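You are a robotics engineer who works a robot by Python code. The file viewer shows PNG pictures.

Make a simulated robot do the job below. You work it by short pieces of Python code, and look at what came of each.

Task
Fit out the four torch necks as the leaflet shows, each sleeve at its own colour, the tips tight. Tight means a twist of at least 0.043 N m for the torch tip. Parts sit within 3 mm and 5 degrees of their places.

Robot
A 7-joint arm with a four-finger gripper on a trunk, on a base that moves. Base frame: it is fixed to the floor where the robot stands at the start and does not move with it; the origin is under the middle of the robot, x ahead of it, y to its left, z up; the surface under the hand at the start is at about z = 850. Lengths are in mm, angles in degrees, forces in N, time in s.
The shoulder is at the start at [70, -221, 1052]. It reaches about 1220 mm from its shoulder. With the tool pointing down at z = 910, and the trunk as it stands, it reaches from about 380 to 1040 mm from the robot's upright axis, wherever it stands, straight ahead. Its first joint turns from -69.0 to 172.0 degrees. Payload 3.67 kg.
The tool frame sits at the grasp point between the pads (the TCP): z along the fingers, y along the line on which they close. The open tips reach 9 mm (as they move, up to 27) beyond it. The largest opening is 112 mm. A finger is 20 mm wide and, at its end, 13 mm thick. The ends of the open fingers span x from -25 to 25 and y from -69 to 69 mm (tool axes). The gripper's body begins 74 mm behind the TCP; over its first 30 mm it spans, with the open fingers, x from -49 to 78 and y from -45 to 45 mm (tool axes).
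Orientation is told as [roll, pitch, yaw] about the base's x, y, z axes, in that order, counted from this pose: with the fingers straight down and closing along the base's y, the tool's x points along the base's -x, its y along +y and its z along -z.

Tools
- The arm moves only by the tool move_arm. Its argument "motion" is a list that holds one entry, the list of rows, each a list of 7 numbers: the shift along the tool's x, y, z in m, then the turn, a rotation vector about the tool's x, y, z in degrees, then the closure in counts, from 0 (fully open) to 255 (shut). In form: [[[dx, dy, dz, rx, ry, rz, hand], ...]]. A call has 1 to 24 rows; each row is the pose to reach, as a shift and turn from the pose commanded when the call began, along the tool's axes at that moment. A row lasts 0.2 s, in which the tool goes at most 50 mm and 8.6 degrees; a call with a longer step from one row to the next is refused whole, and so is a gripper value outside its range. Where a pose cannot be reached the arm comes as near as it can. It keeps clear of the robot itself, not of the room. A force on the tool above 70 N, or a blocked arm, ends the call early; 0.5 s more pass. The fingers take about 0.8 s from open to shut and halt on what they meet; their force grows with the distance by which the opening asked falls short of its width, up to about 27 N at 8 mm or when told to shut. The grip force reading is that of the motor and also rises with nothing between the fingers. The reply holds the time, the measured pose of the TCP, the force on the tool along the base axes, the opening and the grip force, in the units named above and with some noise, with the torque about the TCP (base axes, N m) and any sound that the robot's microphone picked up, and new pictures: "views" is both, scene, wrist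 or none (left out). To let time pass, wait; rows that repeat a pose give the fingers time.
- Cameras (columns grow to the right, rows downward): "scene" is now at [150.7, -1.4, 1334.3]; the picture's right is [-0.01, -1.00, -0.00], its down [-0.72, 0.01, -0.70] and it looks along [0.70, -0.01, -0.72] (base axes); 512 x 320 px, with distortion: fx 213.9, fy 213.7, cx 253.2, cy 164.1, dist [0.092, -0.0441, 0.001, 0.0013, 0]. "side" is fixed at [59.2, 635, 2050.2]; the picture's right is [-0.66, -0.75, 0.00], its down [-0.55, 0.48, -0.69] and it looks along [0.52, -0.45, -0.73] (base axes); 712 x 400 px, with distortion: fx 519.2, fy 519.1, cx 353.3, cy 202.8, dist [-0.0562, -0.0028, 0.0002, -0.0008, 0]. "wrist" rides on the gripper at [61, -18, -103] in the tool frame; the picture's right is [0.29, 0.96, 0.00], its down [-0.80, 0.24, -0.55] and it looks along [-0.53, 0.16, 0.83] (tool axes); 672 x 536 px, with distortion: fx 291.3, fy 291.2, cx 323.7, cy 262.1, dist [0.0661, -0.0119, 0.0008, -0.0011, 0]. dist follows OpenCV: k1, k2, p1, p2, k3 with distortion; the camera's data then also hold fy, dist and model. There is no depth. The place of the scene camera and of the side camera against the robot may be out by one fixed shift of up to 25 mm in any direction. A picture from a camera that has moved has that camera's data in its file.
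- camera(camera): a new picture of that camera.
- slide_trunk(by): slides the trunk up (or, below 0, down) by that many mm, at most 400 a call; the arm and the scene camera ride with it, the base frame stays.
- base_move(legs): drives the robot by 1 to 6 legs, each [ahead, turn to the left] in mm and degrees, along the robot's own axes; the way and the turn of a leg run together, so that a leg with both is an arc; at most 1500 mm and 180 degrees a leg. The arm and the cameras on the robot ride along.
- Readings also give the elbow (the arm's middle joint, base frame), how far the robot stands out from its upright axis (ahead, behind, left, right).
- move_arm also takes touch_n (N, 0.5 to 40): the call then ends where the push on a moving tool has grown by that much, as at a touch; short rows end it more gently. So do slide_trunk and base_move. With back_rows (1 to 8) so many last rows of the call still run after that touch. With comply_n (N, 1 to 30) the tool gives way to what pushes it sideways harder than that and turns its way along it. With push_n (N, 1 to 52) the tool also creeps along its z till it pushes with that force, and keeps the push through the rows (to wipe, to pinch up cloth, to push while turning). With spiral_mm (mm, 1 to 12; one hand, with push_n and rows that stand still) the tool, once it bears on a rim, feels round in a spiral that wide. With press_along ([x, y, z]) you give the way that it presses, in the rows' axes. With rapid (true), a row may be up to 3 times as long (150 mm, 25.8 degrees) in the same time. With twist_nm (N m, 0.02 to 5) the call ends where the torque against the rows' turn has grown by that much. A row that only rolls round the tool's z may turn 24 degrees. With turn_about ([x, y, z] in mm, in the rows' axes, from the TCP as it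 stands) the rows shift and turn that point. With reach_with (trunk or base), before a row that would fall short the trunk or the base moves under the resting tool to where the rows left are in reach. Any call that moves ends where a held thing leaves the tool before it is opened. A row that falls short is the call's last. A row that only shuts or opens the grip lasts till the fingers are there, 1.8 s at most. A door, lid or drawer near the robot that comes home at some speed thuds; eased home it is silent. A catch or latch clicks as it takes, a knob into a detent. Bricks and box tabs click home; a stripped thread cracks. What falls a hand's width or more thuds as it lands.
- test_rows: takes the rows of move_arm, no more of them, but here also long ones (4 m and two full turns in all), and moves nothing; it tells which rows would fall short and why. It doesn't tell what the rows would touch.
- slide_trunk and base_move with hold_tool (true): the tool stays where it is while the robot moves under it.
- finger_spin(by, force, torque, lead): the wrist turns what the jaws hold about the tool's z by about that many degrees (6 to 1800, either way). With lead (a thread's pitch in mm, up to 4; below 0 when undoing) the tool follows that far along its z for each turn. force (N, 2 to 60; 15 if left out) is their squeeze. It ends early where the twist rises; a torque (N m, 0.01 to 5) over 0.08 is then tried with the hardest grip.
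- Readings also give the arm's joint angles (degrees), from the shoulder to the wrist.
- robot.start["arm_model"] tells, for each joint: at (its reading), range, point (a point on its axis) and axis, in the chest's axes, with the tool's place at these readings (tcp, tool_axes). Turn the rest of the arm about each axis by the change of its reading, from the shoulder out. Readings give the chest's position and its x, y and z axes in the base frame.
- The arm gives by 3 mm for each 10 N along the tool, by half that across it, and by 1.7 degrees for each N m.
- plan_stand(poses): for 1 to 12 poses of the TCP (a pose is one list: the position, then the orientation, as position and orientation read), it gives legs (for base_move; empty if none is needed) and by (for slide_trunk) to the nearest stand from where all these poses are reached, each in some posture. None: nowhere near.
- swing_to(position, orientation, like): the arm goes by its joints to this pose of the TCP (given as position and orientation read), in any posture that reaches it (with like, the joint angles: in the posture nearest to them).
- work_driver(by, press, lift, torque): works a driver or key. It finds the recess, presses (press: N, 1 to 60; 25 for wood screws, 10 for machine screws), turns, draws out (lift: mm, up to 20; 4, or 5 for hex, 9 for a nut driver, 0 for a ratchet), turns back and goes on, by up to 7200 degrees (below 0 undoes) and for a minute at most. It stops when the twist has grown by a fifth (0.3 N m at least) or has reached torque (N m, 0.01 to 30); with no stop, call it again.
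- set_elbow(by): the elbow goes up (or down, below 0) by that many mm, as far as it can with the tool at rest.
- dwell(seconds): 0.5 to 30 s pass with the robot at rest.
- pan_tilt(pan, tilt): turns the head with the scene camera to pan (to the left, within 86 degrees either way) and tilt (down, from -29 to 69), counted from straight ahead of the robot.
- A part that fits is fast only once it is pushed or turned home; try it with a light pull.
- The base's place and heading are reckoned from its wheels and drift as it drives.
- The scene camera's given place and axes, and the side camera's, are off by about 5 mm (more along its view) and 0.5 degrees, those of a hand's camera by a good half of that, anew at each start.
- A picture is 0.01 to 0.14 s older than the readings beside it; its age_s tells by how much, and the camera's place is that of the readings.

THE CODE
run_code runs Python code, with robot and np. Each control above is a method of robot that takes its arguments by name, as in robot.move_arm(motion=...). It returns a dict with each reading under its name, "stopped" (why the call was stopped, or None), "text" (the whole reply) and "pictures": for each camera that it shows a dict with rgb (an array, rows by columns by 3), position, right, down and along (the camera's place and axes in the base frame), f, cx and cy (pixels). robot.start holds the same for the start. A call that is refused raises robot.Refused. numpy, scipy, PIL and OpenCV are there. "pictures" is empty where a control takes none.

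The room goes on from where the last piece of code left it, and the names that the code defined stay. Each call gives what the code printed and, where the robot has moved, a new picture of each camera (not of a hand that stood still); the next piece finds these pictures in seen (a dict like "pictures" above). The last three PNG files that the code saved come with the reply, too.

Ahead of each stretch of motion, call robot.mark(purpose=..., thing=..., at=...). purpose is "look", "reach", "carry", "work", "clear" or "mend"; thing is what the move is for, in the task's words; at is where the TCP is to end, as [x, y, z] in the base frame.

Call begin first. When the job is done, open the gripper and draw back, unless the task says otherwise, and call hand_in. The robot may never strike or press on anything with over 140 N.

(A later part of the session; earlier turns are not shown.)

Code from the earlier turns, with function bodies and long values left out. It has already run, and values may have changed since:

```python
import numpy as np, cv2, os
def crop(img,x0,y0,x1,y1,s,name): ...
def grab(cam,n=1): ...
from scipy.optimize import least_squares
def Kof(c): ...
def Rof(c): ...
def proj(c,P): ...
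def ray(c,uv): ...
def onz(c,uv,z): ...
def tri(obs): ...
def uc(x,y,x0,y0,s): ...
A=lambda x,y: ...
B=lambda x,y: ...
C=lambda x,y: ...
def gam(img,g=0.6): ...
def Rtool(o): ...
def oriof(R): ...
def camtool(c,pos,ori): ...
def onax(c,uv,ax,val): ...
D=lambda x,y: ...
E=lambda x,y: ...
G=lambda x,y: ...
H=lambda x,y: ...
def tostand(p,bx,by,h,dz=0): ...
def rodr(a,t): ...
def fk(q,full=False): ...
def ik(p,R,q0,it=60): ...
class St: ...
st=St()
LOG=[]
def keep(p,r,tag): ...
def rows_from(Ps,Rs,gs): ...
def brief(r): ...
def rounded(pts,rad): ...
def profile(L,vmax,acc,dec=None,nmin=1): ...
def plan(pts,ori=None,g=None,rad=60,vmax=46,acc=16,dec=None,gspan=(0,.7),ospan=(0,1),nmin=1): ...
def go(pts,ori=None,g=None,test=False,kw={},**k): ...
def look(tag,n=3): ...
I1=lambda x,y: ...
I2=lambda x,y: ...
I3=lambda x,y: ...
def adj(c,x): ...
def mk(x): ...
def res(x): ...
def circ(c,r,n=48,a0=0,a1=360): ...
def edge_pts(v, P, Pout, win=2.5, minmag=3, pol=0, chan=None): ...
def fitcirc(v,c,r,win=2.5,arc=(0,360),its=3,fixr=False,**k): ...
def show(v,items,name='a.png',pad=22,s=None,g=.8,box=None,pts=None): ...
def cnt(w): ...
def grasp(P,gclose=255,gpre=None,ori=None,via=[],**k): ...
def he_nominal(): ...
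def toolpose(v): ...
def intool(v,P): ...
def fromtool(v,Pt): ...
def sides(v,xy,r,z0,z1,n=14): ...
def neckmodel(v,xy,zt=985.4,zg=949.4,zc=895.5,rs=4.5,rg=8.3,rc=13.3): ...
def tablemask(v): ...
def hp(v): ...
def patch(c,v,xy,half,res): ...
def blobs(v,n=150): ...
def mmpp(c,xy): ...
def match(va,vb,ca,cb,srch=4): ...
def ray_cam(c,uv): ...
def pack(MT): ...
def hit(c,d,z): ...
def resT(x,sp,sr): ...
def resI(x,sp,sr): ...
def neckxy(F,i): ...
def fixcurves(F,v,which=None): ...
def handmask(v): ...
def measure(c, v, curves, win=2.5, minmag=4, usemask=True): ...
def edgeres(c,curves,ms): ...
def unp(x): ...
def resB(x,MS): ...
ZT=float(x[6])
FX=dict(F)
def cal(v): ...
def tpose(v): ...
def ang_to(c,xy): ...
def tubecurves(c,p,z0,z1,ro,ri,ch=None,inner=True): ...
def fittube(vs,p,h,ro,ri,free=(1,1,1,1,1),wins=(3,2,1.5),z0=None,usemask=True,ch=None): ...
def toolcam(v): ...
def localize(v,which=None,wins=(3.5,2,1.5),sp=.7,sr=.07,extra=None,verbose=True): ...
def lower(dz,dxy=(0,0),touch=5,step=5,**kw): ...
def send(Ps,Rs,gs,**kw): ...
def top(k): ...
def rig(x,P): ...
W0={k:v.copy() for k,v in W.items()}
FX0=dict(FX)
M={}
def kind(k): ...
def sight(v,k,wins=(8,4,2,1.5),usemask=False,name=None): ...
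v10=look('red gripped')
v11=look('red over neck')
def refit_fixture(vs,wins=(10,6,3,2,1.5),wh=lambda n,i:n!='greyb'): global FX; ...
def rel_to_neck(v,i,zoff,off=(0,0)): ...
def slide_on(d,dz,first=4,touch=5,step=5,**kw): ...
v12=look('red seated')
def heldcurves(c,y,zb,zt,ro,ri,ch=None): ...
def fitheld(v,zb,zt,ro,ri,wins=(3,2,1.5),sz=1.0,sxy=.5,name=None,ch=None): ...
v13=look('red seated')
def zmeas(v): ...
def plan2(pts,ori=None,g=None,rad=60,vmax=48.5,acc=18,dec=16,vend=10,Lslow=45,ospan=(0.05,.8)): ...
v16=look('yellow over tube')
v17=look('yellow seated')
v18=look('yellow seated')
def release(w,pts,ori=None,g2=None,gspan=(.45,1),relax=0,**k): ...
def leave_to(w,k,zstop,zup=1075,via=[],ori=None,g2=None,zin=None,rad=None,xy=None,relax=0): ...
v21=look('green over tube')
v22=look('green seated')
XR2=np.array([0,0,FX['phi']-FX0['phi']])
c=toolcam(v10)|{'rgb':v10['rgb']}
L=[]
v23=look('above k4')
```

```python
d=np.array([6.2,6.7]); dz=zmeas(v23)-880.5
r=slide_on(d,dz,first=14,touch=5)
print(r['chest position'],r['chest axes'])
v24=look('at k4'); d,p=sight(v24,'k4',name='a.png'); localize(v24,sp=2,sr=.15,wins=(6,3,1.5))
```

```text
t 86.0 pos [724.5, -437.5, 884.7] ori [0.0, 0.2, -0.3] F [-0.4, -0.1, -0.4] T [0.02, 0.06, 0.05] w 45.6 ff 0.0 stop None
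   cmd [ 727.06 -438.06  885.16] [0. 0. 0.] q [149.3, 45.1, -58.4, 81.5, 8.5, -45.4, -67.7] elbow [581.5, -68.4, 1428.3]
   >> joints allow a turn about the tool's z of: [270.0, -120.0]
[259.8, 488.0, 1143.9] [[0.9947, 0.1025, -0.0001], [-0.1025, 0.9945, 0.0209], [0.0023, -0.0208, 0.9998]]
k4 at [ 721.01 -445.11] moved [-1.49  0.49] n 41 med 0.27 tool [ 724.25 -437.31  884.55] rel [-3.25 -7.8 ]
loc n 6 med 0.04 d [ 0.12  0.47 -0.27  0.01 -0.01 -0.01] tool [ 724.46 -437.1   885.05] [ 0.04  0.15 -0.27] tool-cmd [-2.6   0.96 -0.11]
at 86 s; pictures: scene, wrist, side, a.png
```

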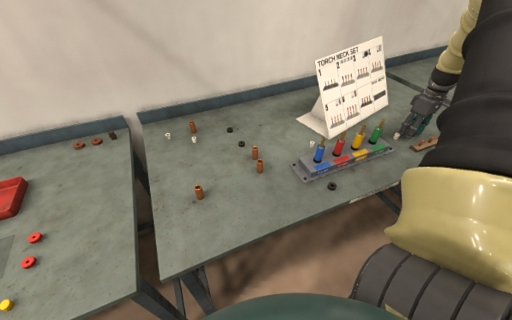

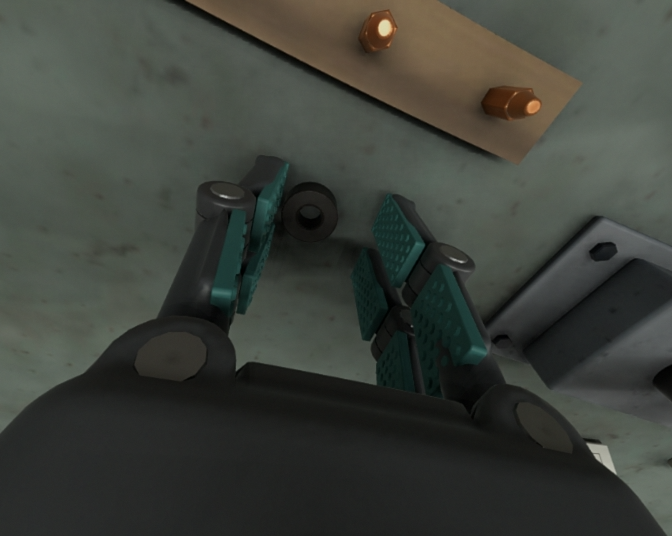

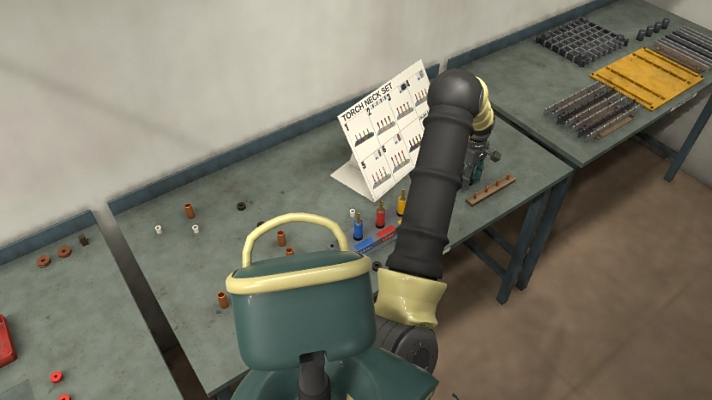

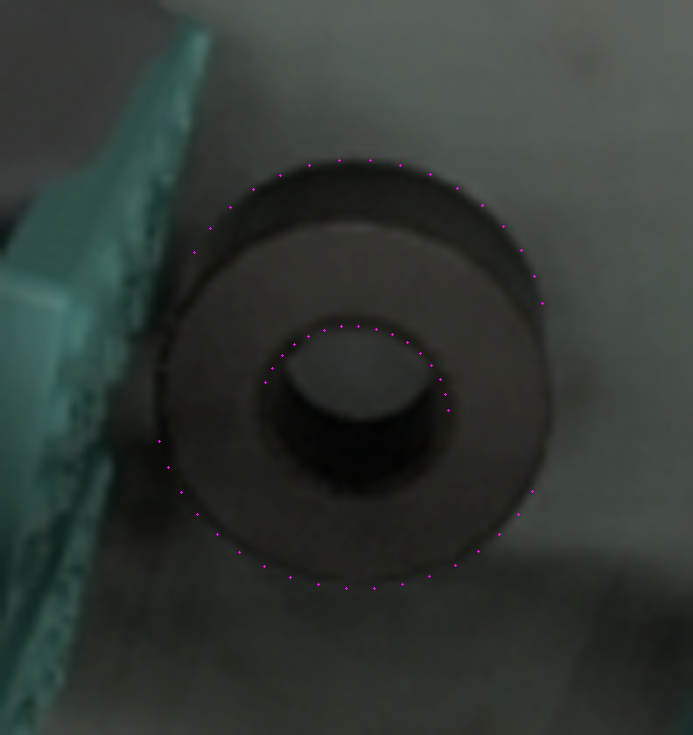

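```python
P=st.P+[-2.5,-4,-4.5]
r=send([st.P+(P-st.P)*.5,P,P,P],[st.R]*4,[st.g,st.g,st.g,255])
print(r['chest position'],r['chest axes'])
v25=look('k4 gripped'); zg=zmeas(v25); print(zg)
y=fitheld(v25,ZT-zg,ZT+12-zg,13.4,6.0,sz=.02,sxy=5,wins=(6,3,2,1.5),name='a.png')
```

```text
t 87.1 pos [721.8, -442.5, 879.2] ori [0.2, 0.2, -0.1] F [-0.4, 0.5, 0.7] T [-0.01, 0.01, 0.0] w 24.6 ff 26.8 stop None
   cmd [ 724.56 -442.06  880.66] [0. 0. 0.] q [149.2, 46.0, -58.4, 80.8, 8.2, -45.6, -68.2] elbow [575.9, -77.6, 1424.1]
   >> mean force: [0.35, 0.16, 0.27]
   >> joints allow a turn about the tool's z of: [270.0, -120.0]
[259.7, 488.2, 1143.8] [[0.9947, 0.1025, -0.0001], [-0.1025, 0.9945, 0.0206], [0.0022, -0.0205, 0.9998]]
880.2295012912505
held top [-0.12  0.21] bottom [ 0.78 -0.08] dz 0.0 n 59 med 0.49
at 87 s; pictures: scene, wrist, side, a.png
```

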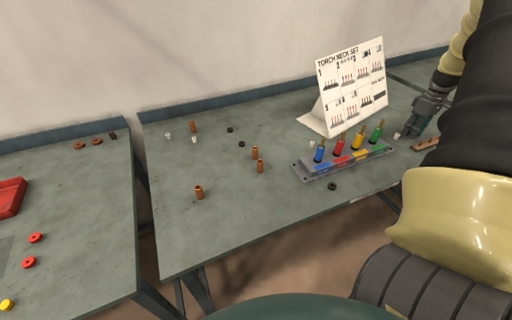

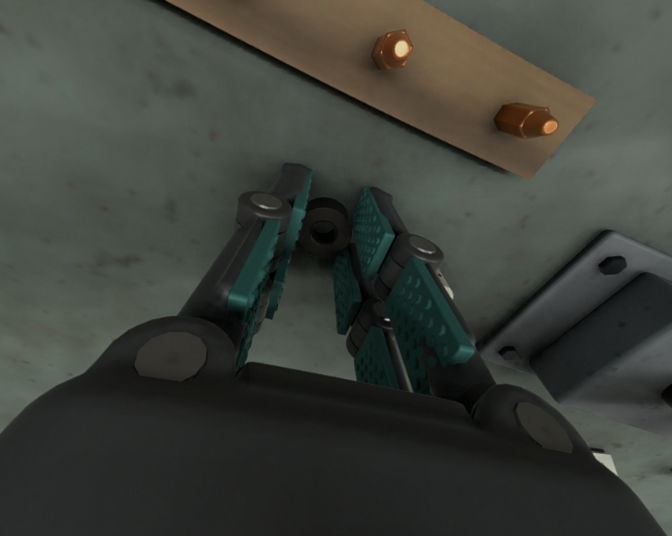

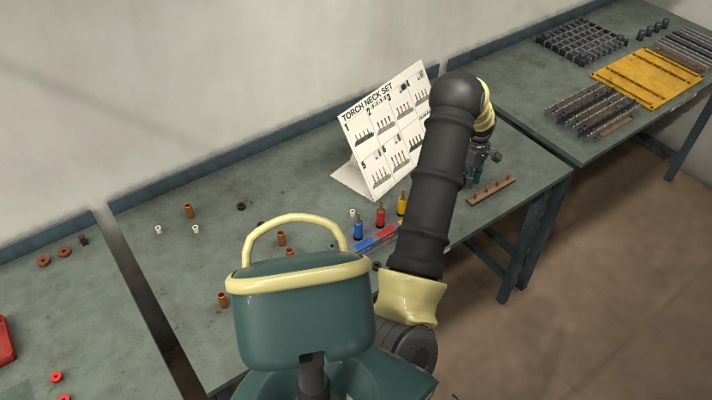

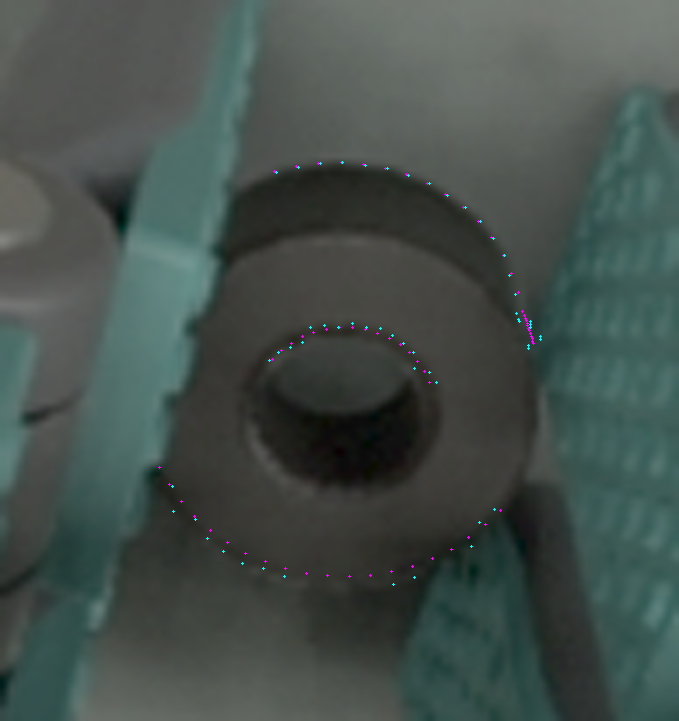

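```python
n=neckxy(FX,3)
robot.mark(purpose='carry',thing='black insulator ring',at=[n[0],n[1],980])
Ps,Rs,gs=plan2([(st.P[0],st.P[1]+5,1060),(n[0],n[1],1065)],rad=[110],vmax=20,acc=4,dec=3,vend=5,Lslow=5)
print(len(Ps))
r=send(Ps,Rs,gs); print(r['chest position'],r['chest axes'],r['robot x, y, heading'])
v26=look('k4 over neck'); localize(v26,sp=3,sr=.15,wins=(8,4,2,1.5))
```

```text
22
t 92.6 pos [741.0, -235.8, 1063.3] ori [0.1, 0.1, -0.1] F [-0.6, 0.2, -0.2] T [0.01, 0.01, -0.02] w 24.6 ff 26.8 stop None
   cmd [ 742.36 -235.5  1065.  ] [0. 0. 0.] q [158.7, 21.0, -59.7, 103.5, 11.1, -48.7, -63.0] elbow [560.3, 105.2, 1577.2]
   >> joints allow a turn about the tool's z of: [280.0, -120.0]
[258.8, 512.4, 1142.1] [[0.9947, 0.1025, -0.0001], [-0.1025, 0.9947, 0.0009], [0.0002, -0.0009, 1.0]] [256.0, 510.2, 6.1]
loc n 108 med 0.1 d [ 0.41 -0.23 -1.27 -0.13 -0.02 -0.02] tool [ 740.2  -235.56 1064.65] [ 0.14  0.23 -0.07] tool-cmd [-2.16 -0.06 -0.35]
at 93 s; pictures: scene, wrist, side
```

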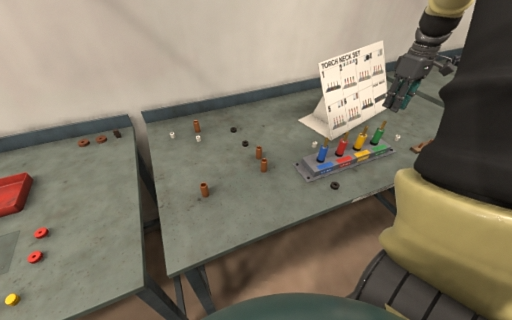

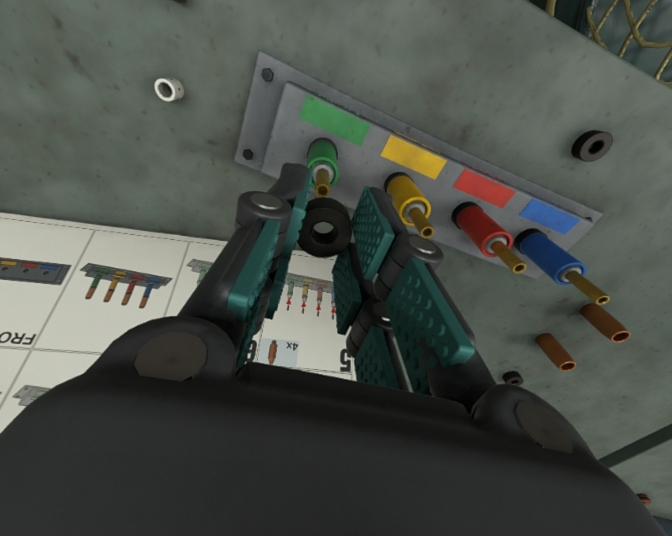

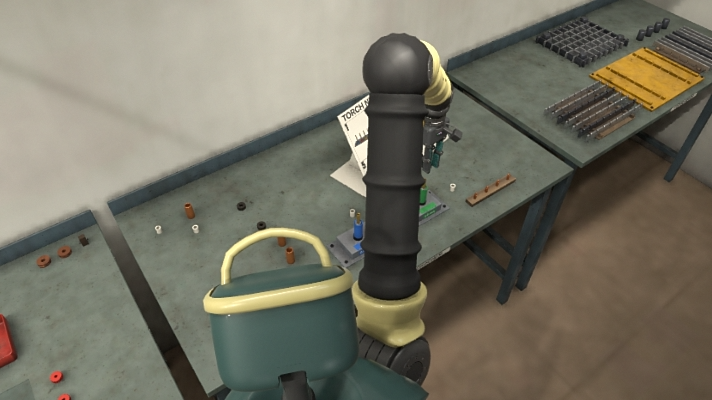

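```python
def arc(xy,z,r,an,a0,a1,n): return circ(np.r_[xy,z],r,n,an+a0,an+a1),circ(np.r_[xy,z],r+.5,n,an+a0,an+a1)
def ringcurves(c,y,zb,par):
    ro,h,rt,rc_,rb=par; xy=np.array(y[:2]); an=ang_to(c,xy); zb=zb+y[2]
    return [('bot',0,*arc(xy,zb+.4,ro,an,-75,35,16),(.33,.33,.33)),('topn',0,*arc(xy,zb+h,rt,an,-60,35,14),(-.33,-.33,-.33)),
            ('topf',0,*arc(xy,zb+h-.4,ro,an,125,215,14),(.33,.33,.33)),('inn',0,*arc(xy,zb+h-.8,rb,an,-50,55,12),(-.33,-.33,-.33)),
            ('inf',0,*arc(xy,zb+.8,rb,an,130,235,12),(-.33,-.33,-.33))]
def fitring(v,zb,par=(13.45,12,13.0,6.2,5.3),freepar=False,wins=(4,2,1.5),name=None,sz=.02):
    c=toolcam(v); y=np.r_[0,0,0,par]
    for w in wins:
        ms=measure(c,v,ringcurves(c,y,zb,y[3:]),w,minmag=.8,usemask=False)
        s=least_squares(lambda y:np.r_[edgeres(c,ringcurves(c,y,zb,y[3:]),ms)/.3,y[2]/sz,(y[3:]-par)/(.5 if freepar else .001)],y,loss='soft_l1'); y=s.x
    cu=ringcurves(c,y,zb,y[3:])
    if name: show(c|{'rgb':v['rgb']},[q[2] for q in cu],name,pts=np.concatenate([m[1] for m in ms if m]),g=.45,pad=10)
    print('ring',y[:3],'par',y[3:],'res',[None if m is None else round(float(np.median(edgeres(c,[q],[m]))),2) for q,m in zip(cu,ms)])
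    return y
y=fitring(v25,ZT-zg); y=fitring(v26,ZT-zg); y=fitring(v26,ZT-zg,freepar=True,name='a.png'); y=fitring(v26,ZT-zg,freepar=True,sz=1)
```

```text
ring [ 0.59 -0.04 -0.  ] par [13.45 12.   13.    6.2   5.3 ] res [0.23, -0.2, 0.09, -0.84, -0.58]
ring [0.65 0.08 0.  ] par [13.45 12.   13.    6.2   5.3 ] res [0.09, -0.21, -0.09, -0.76, -0.69]
ring [0.61 0.05 0.  ] par [13.36 12.3  13.17  6.2   5.75] res [-0.02, 0.04, -0.01, -0.03, 0.01]
ring [0.54 0.03 0.16] par [13.35 12.29 13.15  6.2   5.75] res [-0.02, 0.04, -0.01, -0.03, 0.01]
at 93 s; pictures: a.png
```

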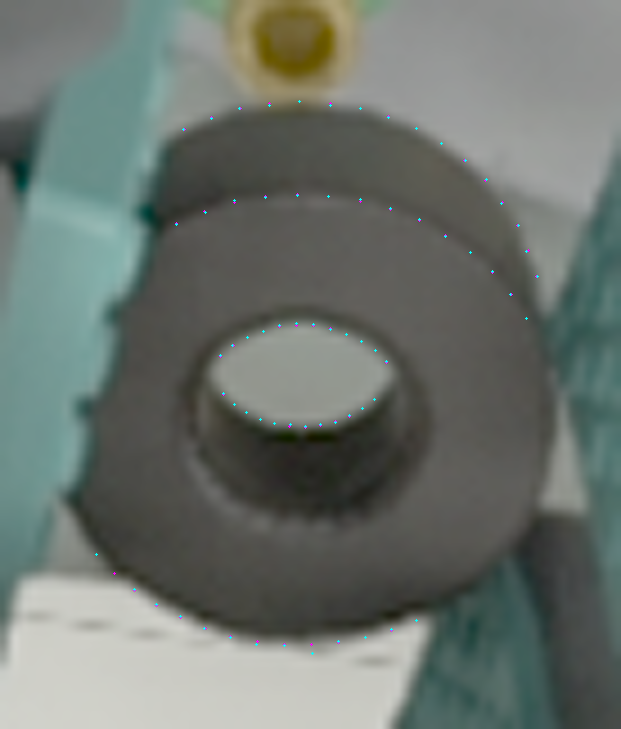

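```python
RP=(13.35,12.3,13.15,6.2,5.75)
off=y[:2].copy(); d,tip=rel_to_neck(v26,3,zg-ZT,off)
r=go([st.P+[d[0],d[1],-(tip[2]-988)]],vmax=25,acc=12,dec=8)
v27=look('k4 above stem'); localize(v27,sp=1.2); d,tip=rel_to_neck(v27,3,zg-ZT,off)
```

```text
part end at [ 740.62 -235.45 1034.71] needs [ 1.74 -0.04]
t 93.8 pos [743.5, -236.2, 1016.1] ori [0.1, 0.1, -0.1] F [0.5, 0.5, -0.2] T [0.01, 0.02, 0.02] w 24.6 ff 27.2 stop None
   cmd [ 744.1  -235.54 1018.29] [0. 0. 0.] q [156.2, 23.6, -58.3, 104.6, 12.4, -44.2, -63.8] elbow [580.7, 83.6, 1560.2]
   >> joints allow a turn about the tool's z of: [280.0, -130.0]
loc n 281 med 0.1 d [ 0.93 -0.21  1.25 -0.04 -0.    0.01] tool [ 742.14 -235.38 1016.58] [ 0.1   0.2  -0.05] tool-cmd [-1.96  0.16 -1.72]
part end at [ 742.57 -235.29  986.63] needs [-0.22 -0.2 ]
at 94 s; pictures: scene, wrist, side
```

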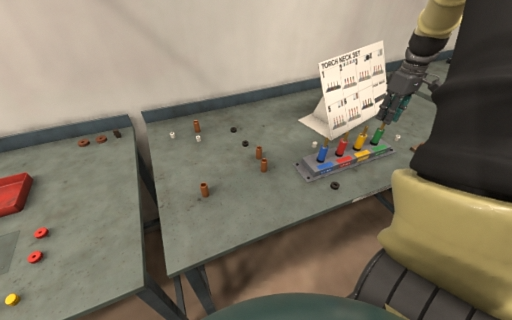

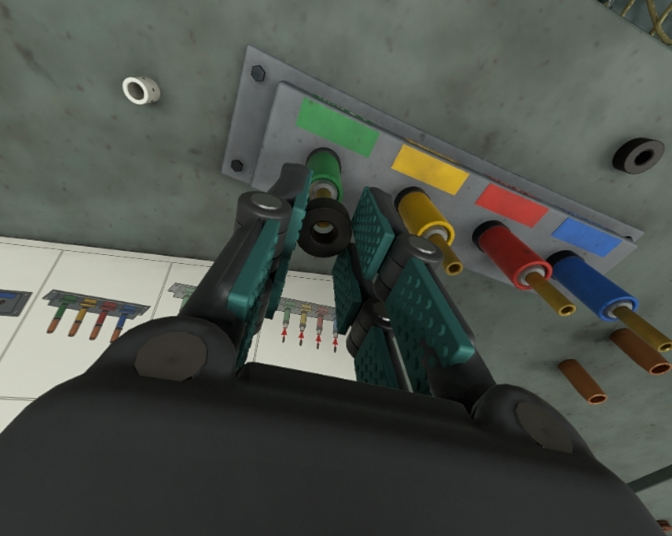

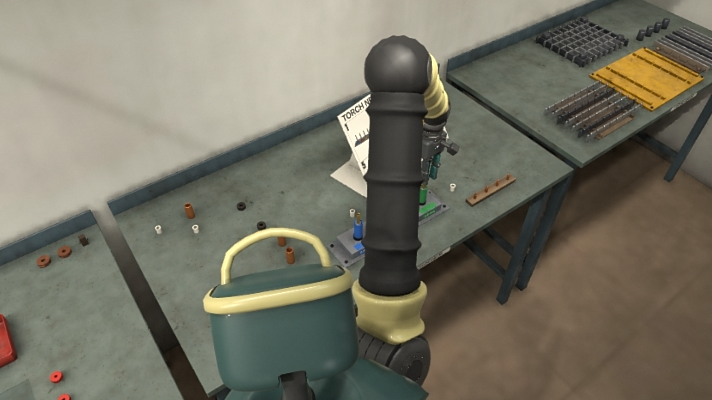

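```python
r=slide_on(d,tip[2]-950+3,first=1,touch=6)
v28=look('k4 seated'); localize(v28,sp=1.2); d,tip=rel_to_neck(v28,3,zg-ZT,off); fitring(v28,ZT-zg,RP,name='a.png')
```

```text
t 95.9 pos [742.1, -235.2, 979.2] ori [0.1, 0.1, -0.1] F [-1.2, 1.5, 5.4] T [0.04, 0.0, 0.02] w 24.6 ff 26.7 stop None
   cmd [ 743.88 -235.75  978.66] [0. 0. 0.] q [154.7, 26.1, -56.9, 105.3, 12.4, -40.6, -63.8] elbow [588.8, 66.4, 1542.6]
   >> joints allow a turn about the tool's z of: [280.0, -130.0]
loc n 265 med 0.1 d [ 0.42  0.55 -1.   -0.02 -0.03  0.05] tool [ 741.85 -234.92  979.54] [ 0.07  0.23 -0.06] tool-cmd [-2.03  0.83  0.88]
part end at [ 742.27 -234.85  949.6 ] needs [ 0.08 -0.65]
ring [ 0.73  0.16 -0.  ] par [13.35 12.3  13.15  6.2   5.75] res [0.05, -0.14, 0.05, 0.02, -0.43]
at 96 s; pictures: scene, wrist, side, a.png
```

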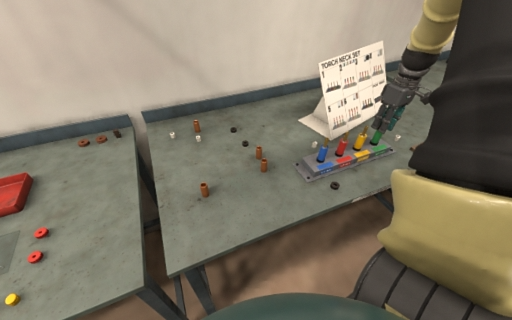

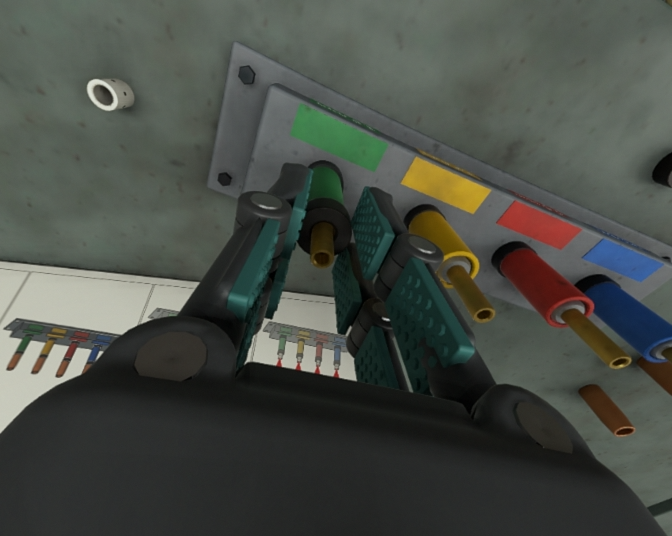

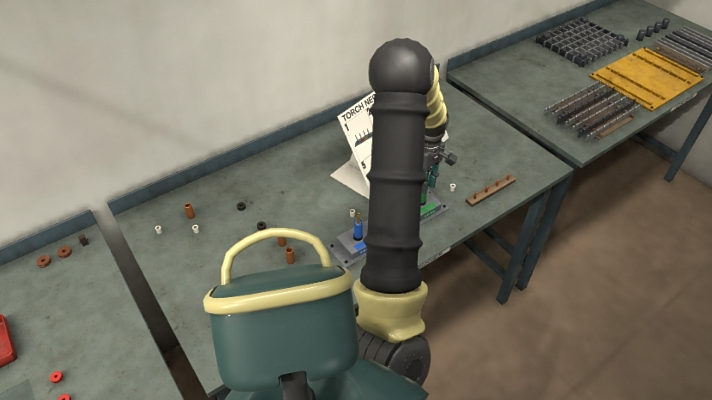

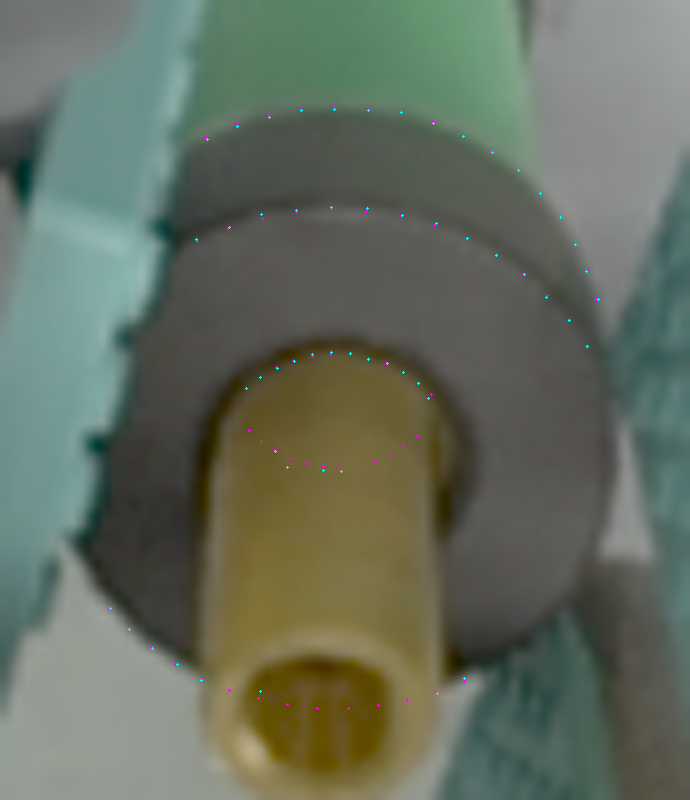

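```python
st.R=Rtool([0.08,0.12,-0.1])
t=M['k3']
Ps,Rs,gs=plan([(st.P[0],st.P[1],1045),(t[0],t[1],1030),(t[0],t[1],935),(t[0],t[1],879)],[0,0,0],rad=[35,70,10],vmax=48)
print(robot.test_rows(motion=[rows_from(Ps,Rs,gs)])['text'])
robot.mark(purpose='reach',thing='black insulator ring',at=[*M['k3'],879.5])
r=leave_to(46,'k3',935,zup=1050,zin=1040,ori=[0,0,0],rad=[35,80]); print(r['chest axes'])
v29=look('above k3'); d,p=sight(v29,'k3',name='a.png')
```

```text
every row is in reach
t 100.0 pos [668.4, 18.4, 933.6] ori [-0.1, -0.1, -0.2] F [-0.2, -0.2, -0.3] T [-0.02, 0.01, 0.0] w 44.8 ff 0.0 stop None
   cmd [670.24  17.76 935.  ] [0. 0. 0.] q [158.0, 12.7, -46.6, 138.4, 23.8, -18.9, -64.1] elbow [573.9, 181.0, 1597.0]
   >> joints allow a turn about the tool's z of: [280.0, -160.0]
[[0.9947, 0.1026, -0.0002], [-0.1026, 0.9947, 0.0006], [0.0002, -0.0005, 1.0]]
k3 at [669.85  16.91] moved [-0.39 -0.85] n 50 med 0.18 tool [668.84  16.65 933.49] rel [1.01 0.26]
at 100 s; pictures: scene, wrist, side, a.png
```

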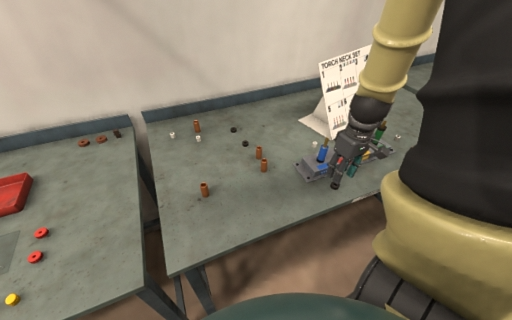

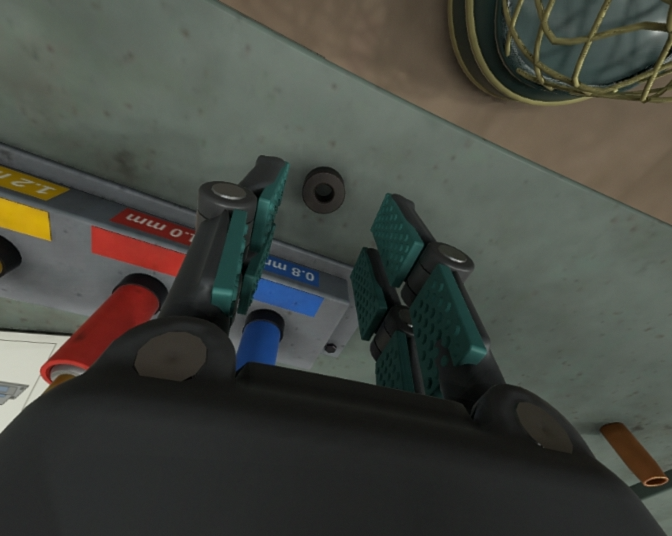

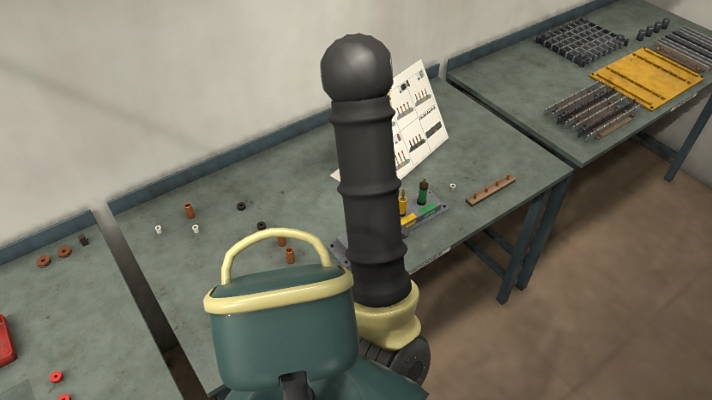

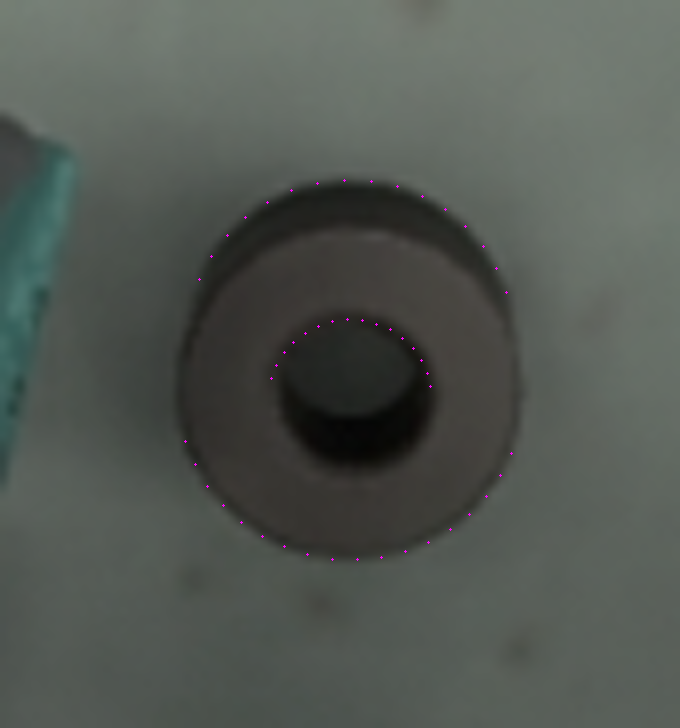

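```python
def pick(v,d,zt,wpre=40,gclose=255,tag='gripped'):
    r=grasp([st.P[0]+d[0],st.P[1]+d[1],st.P[2]+(zt-zmeas(v))],gclose,cnt(wpre))
    vv=look(tag); return vv,zmeas(vv)
OFFCMD=np.array([-1.5,0,0])
def carry_to(i,off,zend,via=[],zup=None,zover=None,rad=None,ori=None,test=False,**k):
    n=neckxy(FX,i)-np.array(off)-OFFCMD[:2]; zover=zover or zend+45; zup=zup or zend
    pts=[(st.P[0],st.P[1],zup)]+via+[(n[0],n[1],zover),(n[0],n[1],zend)]
    kk=dict(Lslow=10,dec=9,vend=9,acc=20); kk.update(k)
    Ps,Rs,gs=plan2(pts,ori,rad=rad or [70]+[130]*len(via)+[36],**kk)
    if test: print(np.array(Ps)); print(robot.test_rows(motion=[rows_from(Ps,Rs,gs)])['text']); return
    assert len(Ps)<=24,len(Ps)
    return send(Ps,Rs,gs)
v30,zg=pick(v29,d,879.5); print(zg); y=fitring(v30,ZT-zg,RP); off=y[:2].copy()
assert 22<st.last['grip_width']<28 and np.abs(off).max()<3
robot.mark(purpose='carry',thing='black insulator ring',at=[*neckxy(FX,0),980])
r=carry_to(0,off,989+(zg-ZT),zup=1055,rad=[50,36])
v31=look('k3 above stem'); localize(v31,sp=1.2); y=fitring(v31,ZT-zg,RP,name='a.png'); off=y[:2].copy(); d,tip=rel_to_neck(v31,0,zg-ZT,off)
```

```text
t 101.8 pos [670.4, 19.2, 879.1] ori [0.0, 0.2, -0.2] F [-0.9, 0.8, -0.6] T [0.0, -0.01, 0.01] w 25.2 ff 26.6 stop None
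   cmd [671.25  18.02 880.95] [0. 0. 0.] q [154.2, 19.4, -43.4, 138.0, 24.0, -11.5, -64.1] elbow [604.8, 127.8, 1567.0]
   >> mean force: [0.05, 0.09, 0.24]
   >> joints allow a turn about the tool's z of: [280.0, -190.0]
879.1843623428645
ring [-0.08  0.03 -0.  ] par [13.35 12.3  13.15  6.2   5.75] res [0.03, 0.06, -0.2, -0.56, 0.09]
t 104.3 pos [769.1, 2.7, 1016.2] ori [0.0, 0.0, -0.3] F [-0.4, 0.1, -0.9] T [-0.02, -0.01, 0.02] w 25.2 ff 26.7 stop None
   cmd [ 768.2     2.68 1017.9 ] [0. 0. 0.] q [155.9, 4.1, -45.5, 125.9, 24.2, -36.5, -57.7] elbow [591.0, 261.9, 1603.0]
   >> joints allow a turn about the tool's z of: [270.0, -150.0]
loc n 197 med 0.09 d [-0.47 -0.04  0.16 -0.14 -0.06  0.07] tool [ 768.52    1.76 1016.31] [-0.03  0.13 -0.09] tool-cmd [ 0.32 -0.91 -1.59]
ring [-0.08  0.02 -0.  ] par [13.35 12.3  13.15  6.2   5.75] res [0.15, 0.05, 0.1, 0.0, 0.1]
part end at [768.38   1.77 987.41] needs [-1.76  0.94]
at 104 s; pictures: scene, wrist, side, a.png
```

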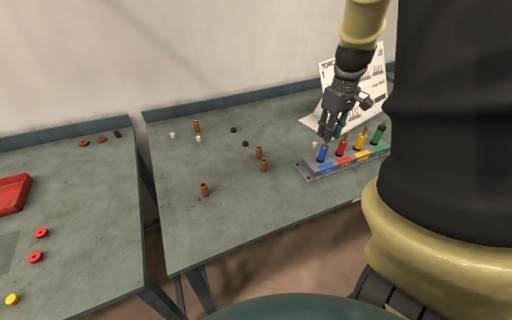

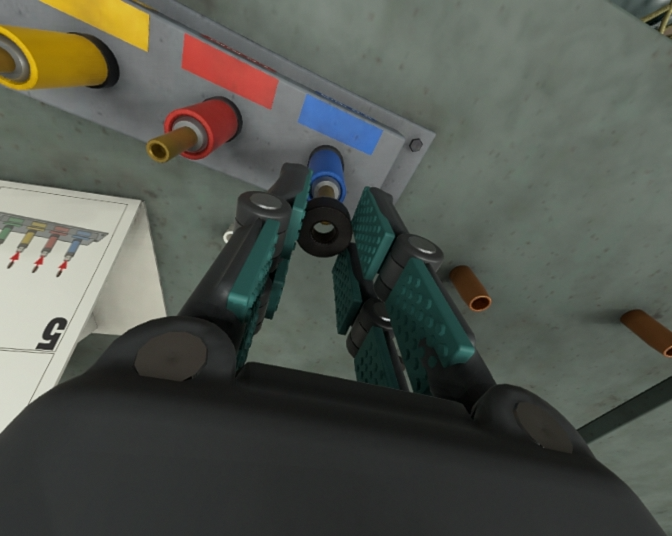

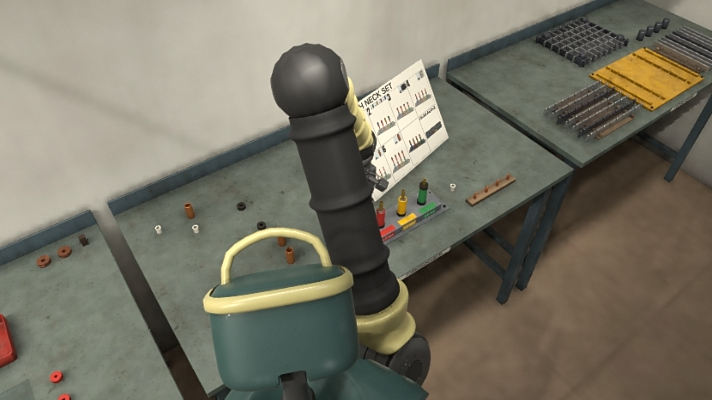

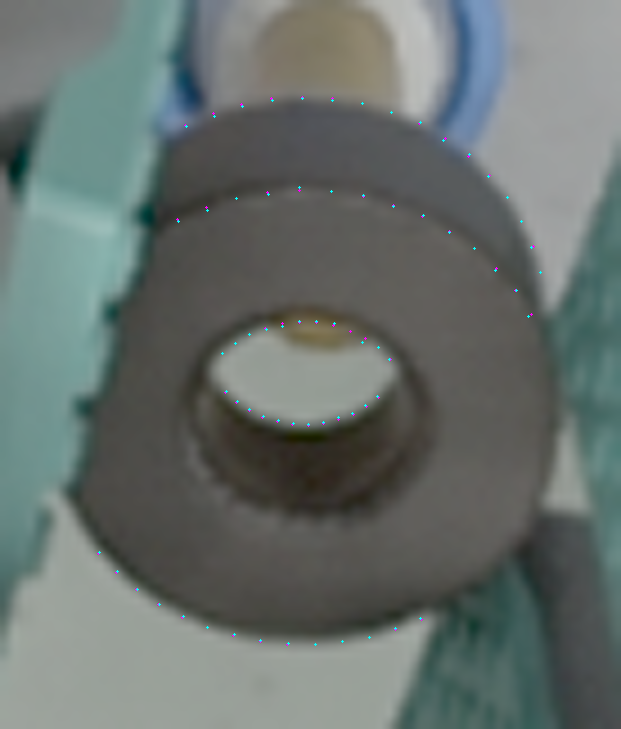

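```python
def slide_on(d,dz,first=1,touch=6,step=5,**kw):
    P0=st.P.copy(); P1=P0+[d[0],d[1],-first]; Ps=[]
    m=int(np.ceil(np.linalg.norm(P1-P0)/step)); Ps+=[P0+(P1-P0)*(i+1)/m for i in range(m)]
    if np.hypot(*d)>0.8: P1=P1+[0,0,-2]; first+=2; Ps.append(P1)
    n=int(min(24-len(Ps),max(1,np.ceil((dz-first)/step))))
    Ps+=[P1+[0,0,-(dz-first)*(i+1)/n] for i in range(n)]
    return send(Ps,[st.R]*len(Ps),[st.g]*len(Ps),touch_n=touch,**kw)
r=slide_on(d,tip[2]-950+2.5,first=.5)
v32=look('k3 seated'); localize(v32,sp=1.2); d,tip=rel_to_neck(v32,0,zg-ZT,off)
```

```text
t 107.1 pos [765.9, 3.5, 979.8] ori [0.0, -0.1, -0.3] F [3.0, -0.4, 1.5] T [0.01, -0.05, 0.02] w 25.2 ff 26.6 stop stopped in row 10: the force on the tool changed by as much as was asked; the commanded pose now lies on the row's line, as far along as the tool got
   cmd [766.43   3.62 979.8 ] [0. 0. 0.] q [153.8, 6.9, -44.1, 127.0, 25.7, -31.7, -59.0] elbow [608.9, 237.6, 1593.9]
   >> joints allow a turn about the tool's z of: [270.0, -160.0]
   >> stopped in row 10: the force on the tool changed by as much as was asked; the commanded pose now lies on the row's line, as far along as the tool got
loc n 203 med 0.1 d [-1.07 -0.18  1.13 -0.09  0.05  0.  ] tool [766.11   2.58 979.21] [-0.13  0.03 -0.13] tool-cmd [-0.32 -1.04 -0.59]
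part end at [766.02   2.53 950.31] needs [0.59 0.18]
at 107 s; pictures: scene, wrist, side
```

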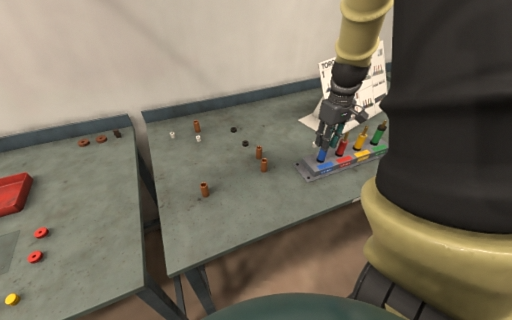

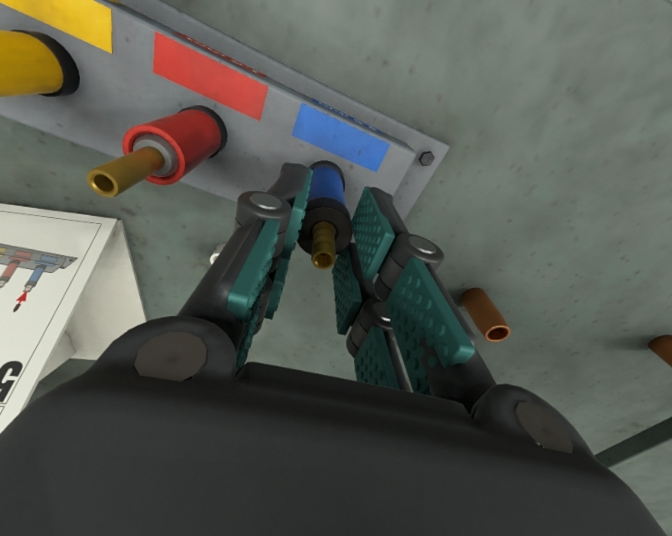

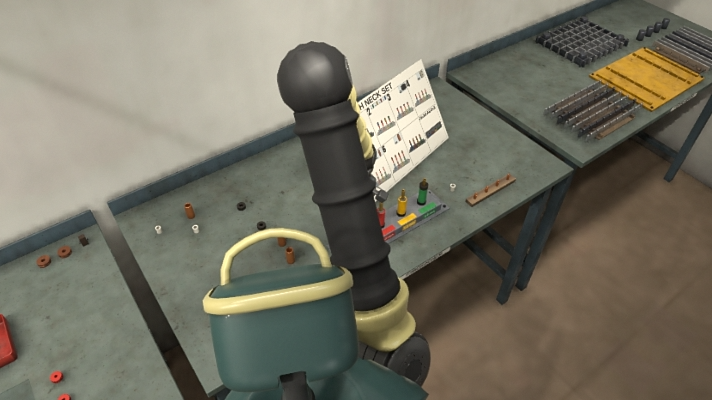

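```python
st.R=Rtool([0,0,-0.2])
robot.mark(purpose='reach',thing='black insulator ring',at=[*M['k2'],879.5])
r=leave_to(46,'k2',935,zup=1050,zin=1010,ori=[0,0,0],rad=[35,70])
v33=look('above k2'); d,p=sight(v33,'k2',name='a.png'); sight(v33,'k1'); 
```

```text
t 110.5 pos [1005.3, 180.1, 934.0] ori [0.0, 0.0, -0.3] F [0.5, -0.3, -0.2] T [0.02, -0.04, 0.02] w 45.2 ff 0.0 stop None
   cmd [1006.66  178.78  935.  ] [ 0.  0. -0.] q [136.2, -6.3, -27.3, 105.3, 35.6, -41.6, -38.7] elbow [726.9, 379.0, 1493.8]
   >> joints allow a turn about the tool's z of: [90.0, -210.0]
k2 at [1009.94  177.84] moved [ 3.27 -0.94] n 50 med 0.22 tool [1005.75  180.44  932.76] rel [ 4.18 -2.6 ]
k1 at [1118.32  179.37] moved [ 3.6  -0.56] n 50 med 0.25 tool [1005.75  180.44  932.76] rel [112.56  -1.07]
at 110 s; pictures: scene, wrist, side, a.png
```

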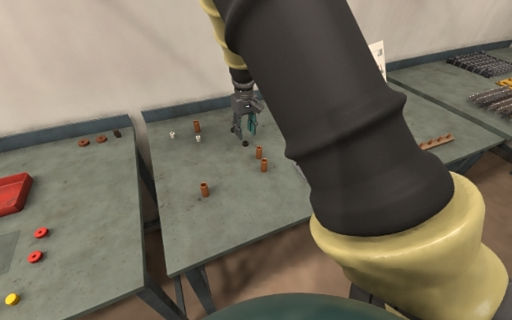

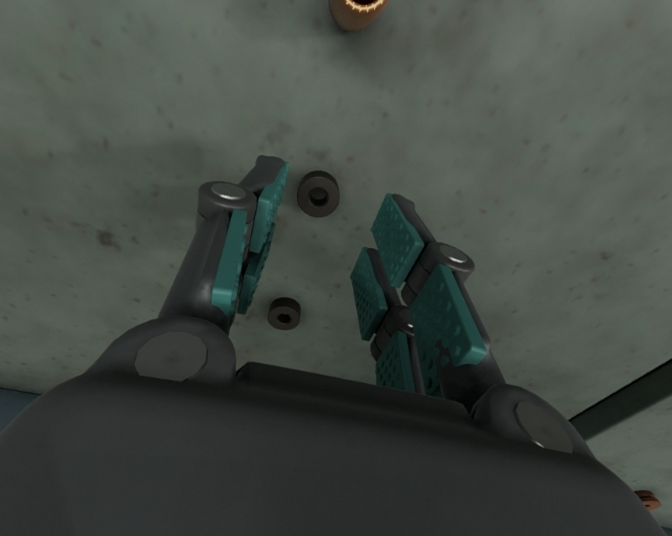

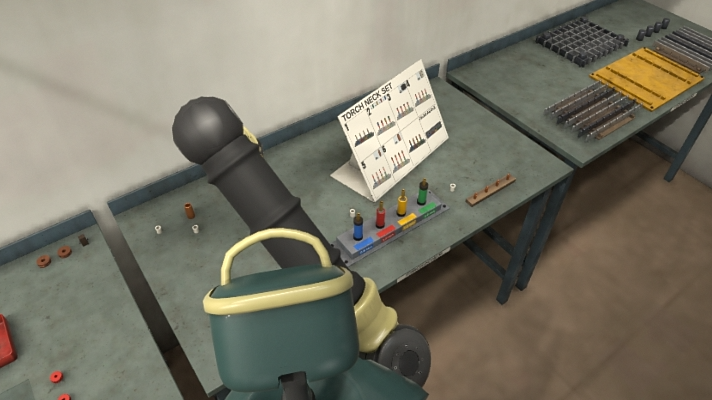

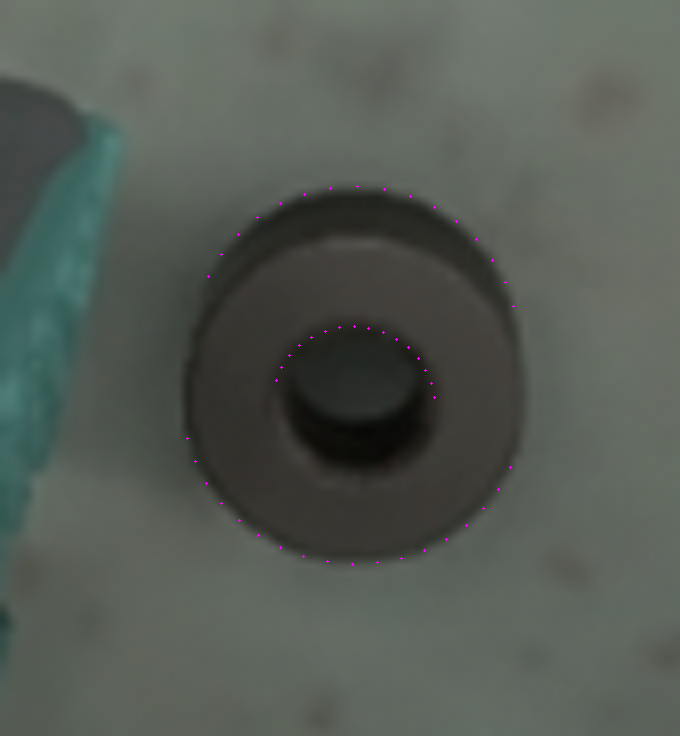

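```python
OFFCMD=np.array([-0.8,-0.3,0])
v34,zg=pick(v33,d,879.5); print(zg); y=fitring(v34,ZT-zg,RP); off=y[:2].copy()
assert 22<st.last['grip_width']<28 and np.abs(off).max()<3
robot.mark(purpose='carry',thing='black insulator ring',at=[*neckxy(FX,1),980])
r=carry_to(1,off,989+(zg-ZT),zup=1010,rad=[80,36])
v35=look('k2 above stem'); localize(v35,sp=1.2); y=fitring(v35,ZT-zg,RP); off=y[:2].copy(); d,tip=rel_to_neck(v35,1,zg-ZT,off)
```

```text
t 112.2 pos [1009.3, 174.1, 879.7] ori [-0.2, 0.0, 0.1] F [0.4, 0.7, 0.2] T [-0.01, 0.01, 0.0] w 25.1 ff 26.8 stop None
   cmd [1010.85  176.18  881.12] [ 0.  0. -0.] q [131.8, -4.3, -25.8, 104.3, 37.3, -37.4, -40.4] elbow [753.0, 364.0, 1465.2]
   >> mean force: [-0.06, 0.11, 0.23]
   >> joints allow a turn about the tool's z of: [230.0, -210.0]
879.9065097613902
ring [ 0.22  0.02 -0.  ] par [13.35 12.3  13.15  6.2   5.75] res [0.1, -0.0, -0.1, -0.05, 0.1]
t 115.4 pos [758.1, -77.3, 1018.6] ori [-0.1, 0.0, 0.1] F [0.3, -0.5, -0.7] T [0.03, -0.02, 0.01] w 25.1 ff 26.3 stop None
   cmd [ 759.1   -76.42 1018.62] [ 0.  0. -0.] q [155.6, 10.1, -51.2, 120.2, 20.8, -38.5, -61.6] elbow [591.4, 200.9, 1592.8]
   >> joints allow a turn about the tool's z of: [270.0, -140.0]
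loc n 239 med 0.1 d [-0.52 -0.29 -1.03 -0.04  0.   -0.02] tool [ 758.34  -76.93 1018.29] [0.01 0.11 0.24] tool-cmd [-0.76 -0.51 -0.32]
ring [ 0.31  0.08 -0.  ] par [13.35 12.3  13.15  6.2   5.75] res [0.1, -0.01, 0.05, 0.05, 0.11]
part end at [758.59 -76.85 988.67] needs [-0.06  0.15]
at 115 s; pictures: scene, wrist, side
```

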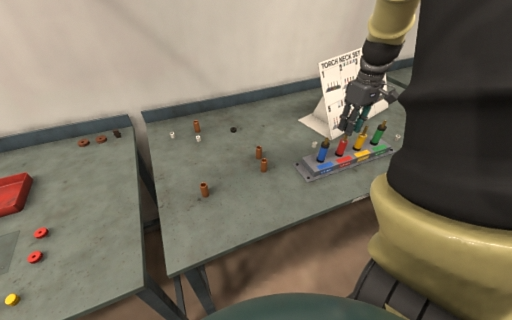

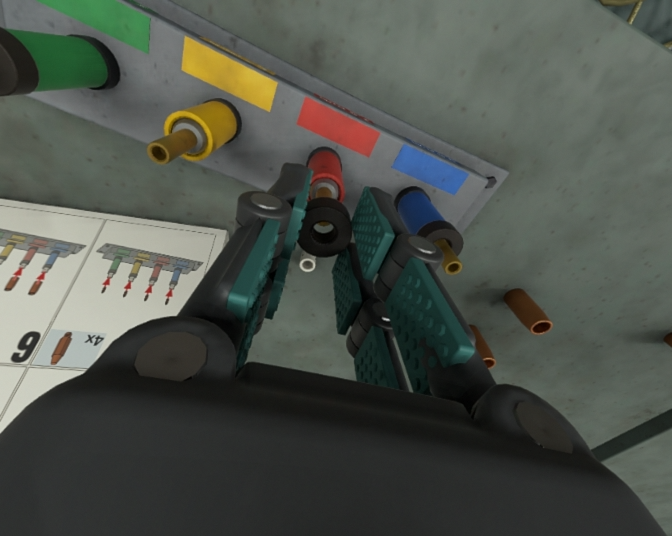

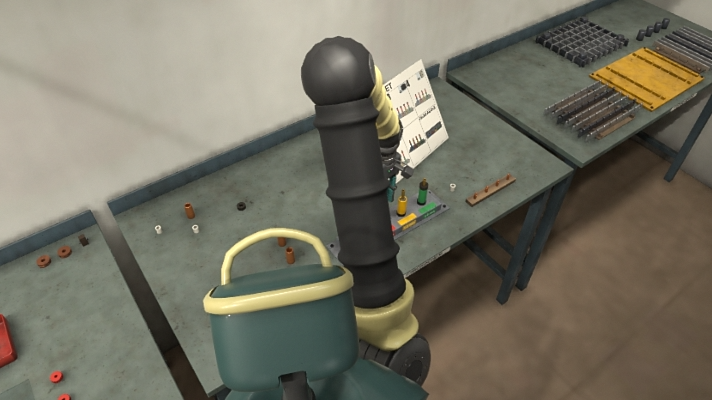

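```python
r=slide_on(d,tip[2]-950+2.5,first=2)
v36=look('k2 seated'); localize(v36,sp=1.2); d,tip=rel_to_neck(v36,1,zg-ZT,off)
assert tip[2]<951.5
robot.mark(purpose='reach',thing='black insulator ring',at=[*M['k1'],879.5])
r=leave_to(46,'k1',935,zup=1050,zin=1010,ori=[0,0,0],rad=[35,70])
v37=look('above k1'); d,p=sight(v37,'k1',name='a.png')
```

```text
t 118.1 pos [758.8, -75.9, 979.0] ori [-0.2, 0.0, 0.1] F [0.8, -0.4, 1.4] T [0.0, 0.0, 0.01] w 25.1 ff 26.4 stop stopped in row 9: the force on the tool changed by as much as was asked; the commanded pose now lies on the row's line, as far along as the tool got
   cmd [759.04 -76.26 979.  ] [ 0.  0. -0.] q [153.8, 13.2, -49.4, 120.9, 21.2, -34.0, -61.8] elbow [606.8, 179.1, 1579.4]
   >> joints allow a turn about the tool's z of: [270.0, -150.0]
   >> stopped in row 9: the force on the tool changed by as much as was asked; the commanded pose now lies on the row's line, as far along as the tool got
loc n 239 med 0.1 d [ 0.33  0.34  0.9  -0.12  0.05  0.01] tool [758.71 -76.93 979.75] [-0.09  0.07  0.23] tool-cmd [-0.33 -0.66  0.75]
part end at [758.99 -76.89 950.13] needs [-0.46  0.2 ]
t 122.6 pos [1117.9, 179.2, 933.3] ori [-0.1, 0.0, 0.1] F [-0.4, 1.3, -0.2] T [-0.01, 0.0, 0.0] w 44.9 ff 0.0 stop None
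   cmd [1118.32  179.37  935.  ] [0. 0. 0.] q [127.9, -4.9, -28.8, 87.0, 33.3, -50.7, -32.1] elbow [776.6, 369.6, 1433.6]
   >> joints allow a turn about the tool's z of: [220.0, -200.0]
k1 at [1118.47  179.07] moved [ 0.15 -0.3 ] n 50 med 0.27 tool [1116.95  179.55  935.1 ] rel [ 1.52 -0.47]
at 123 s; pictures: scene, wrist, side, a.png
```

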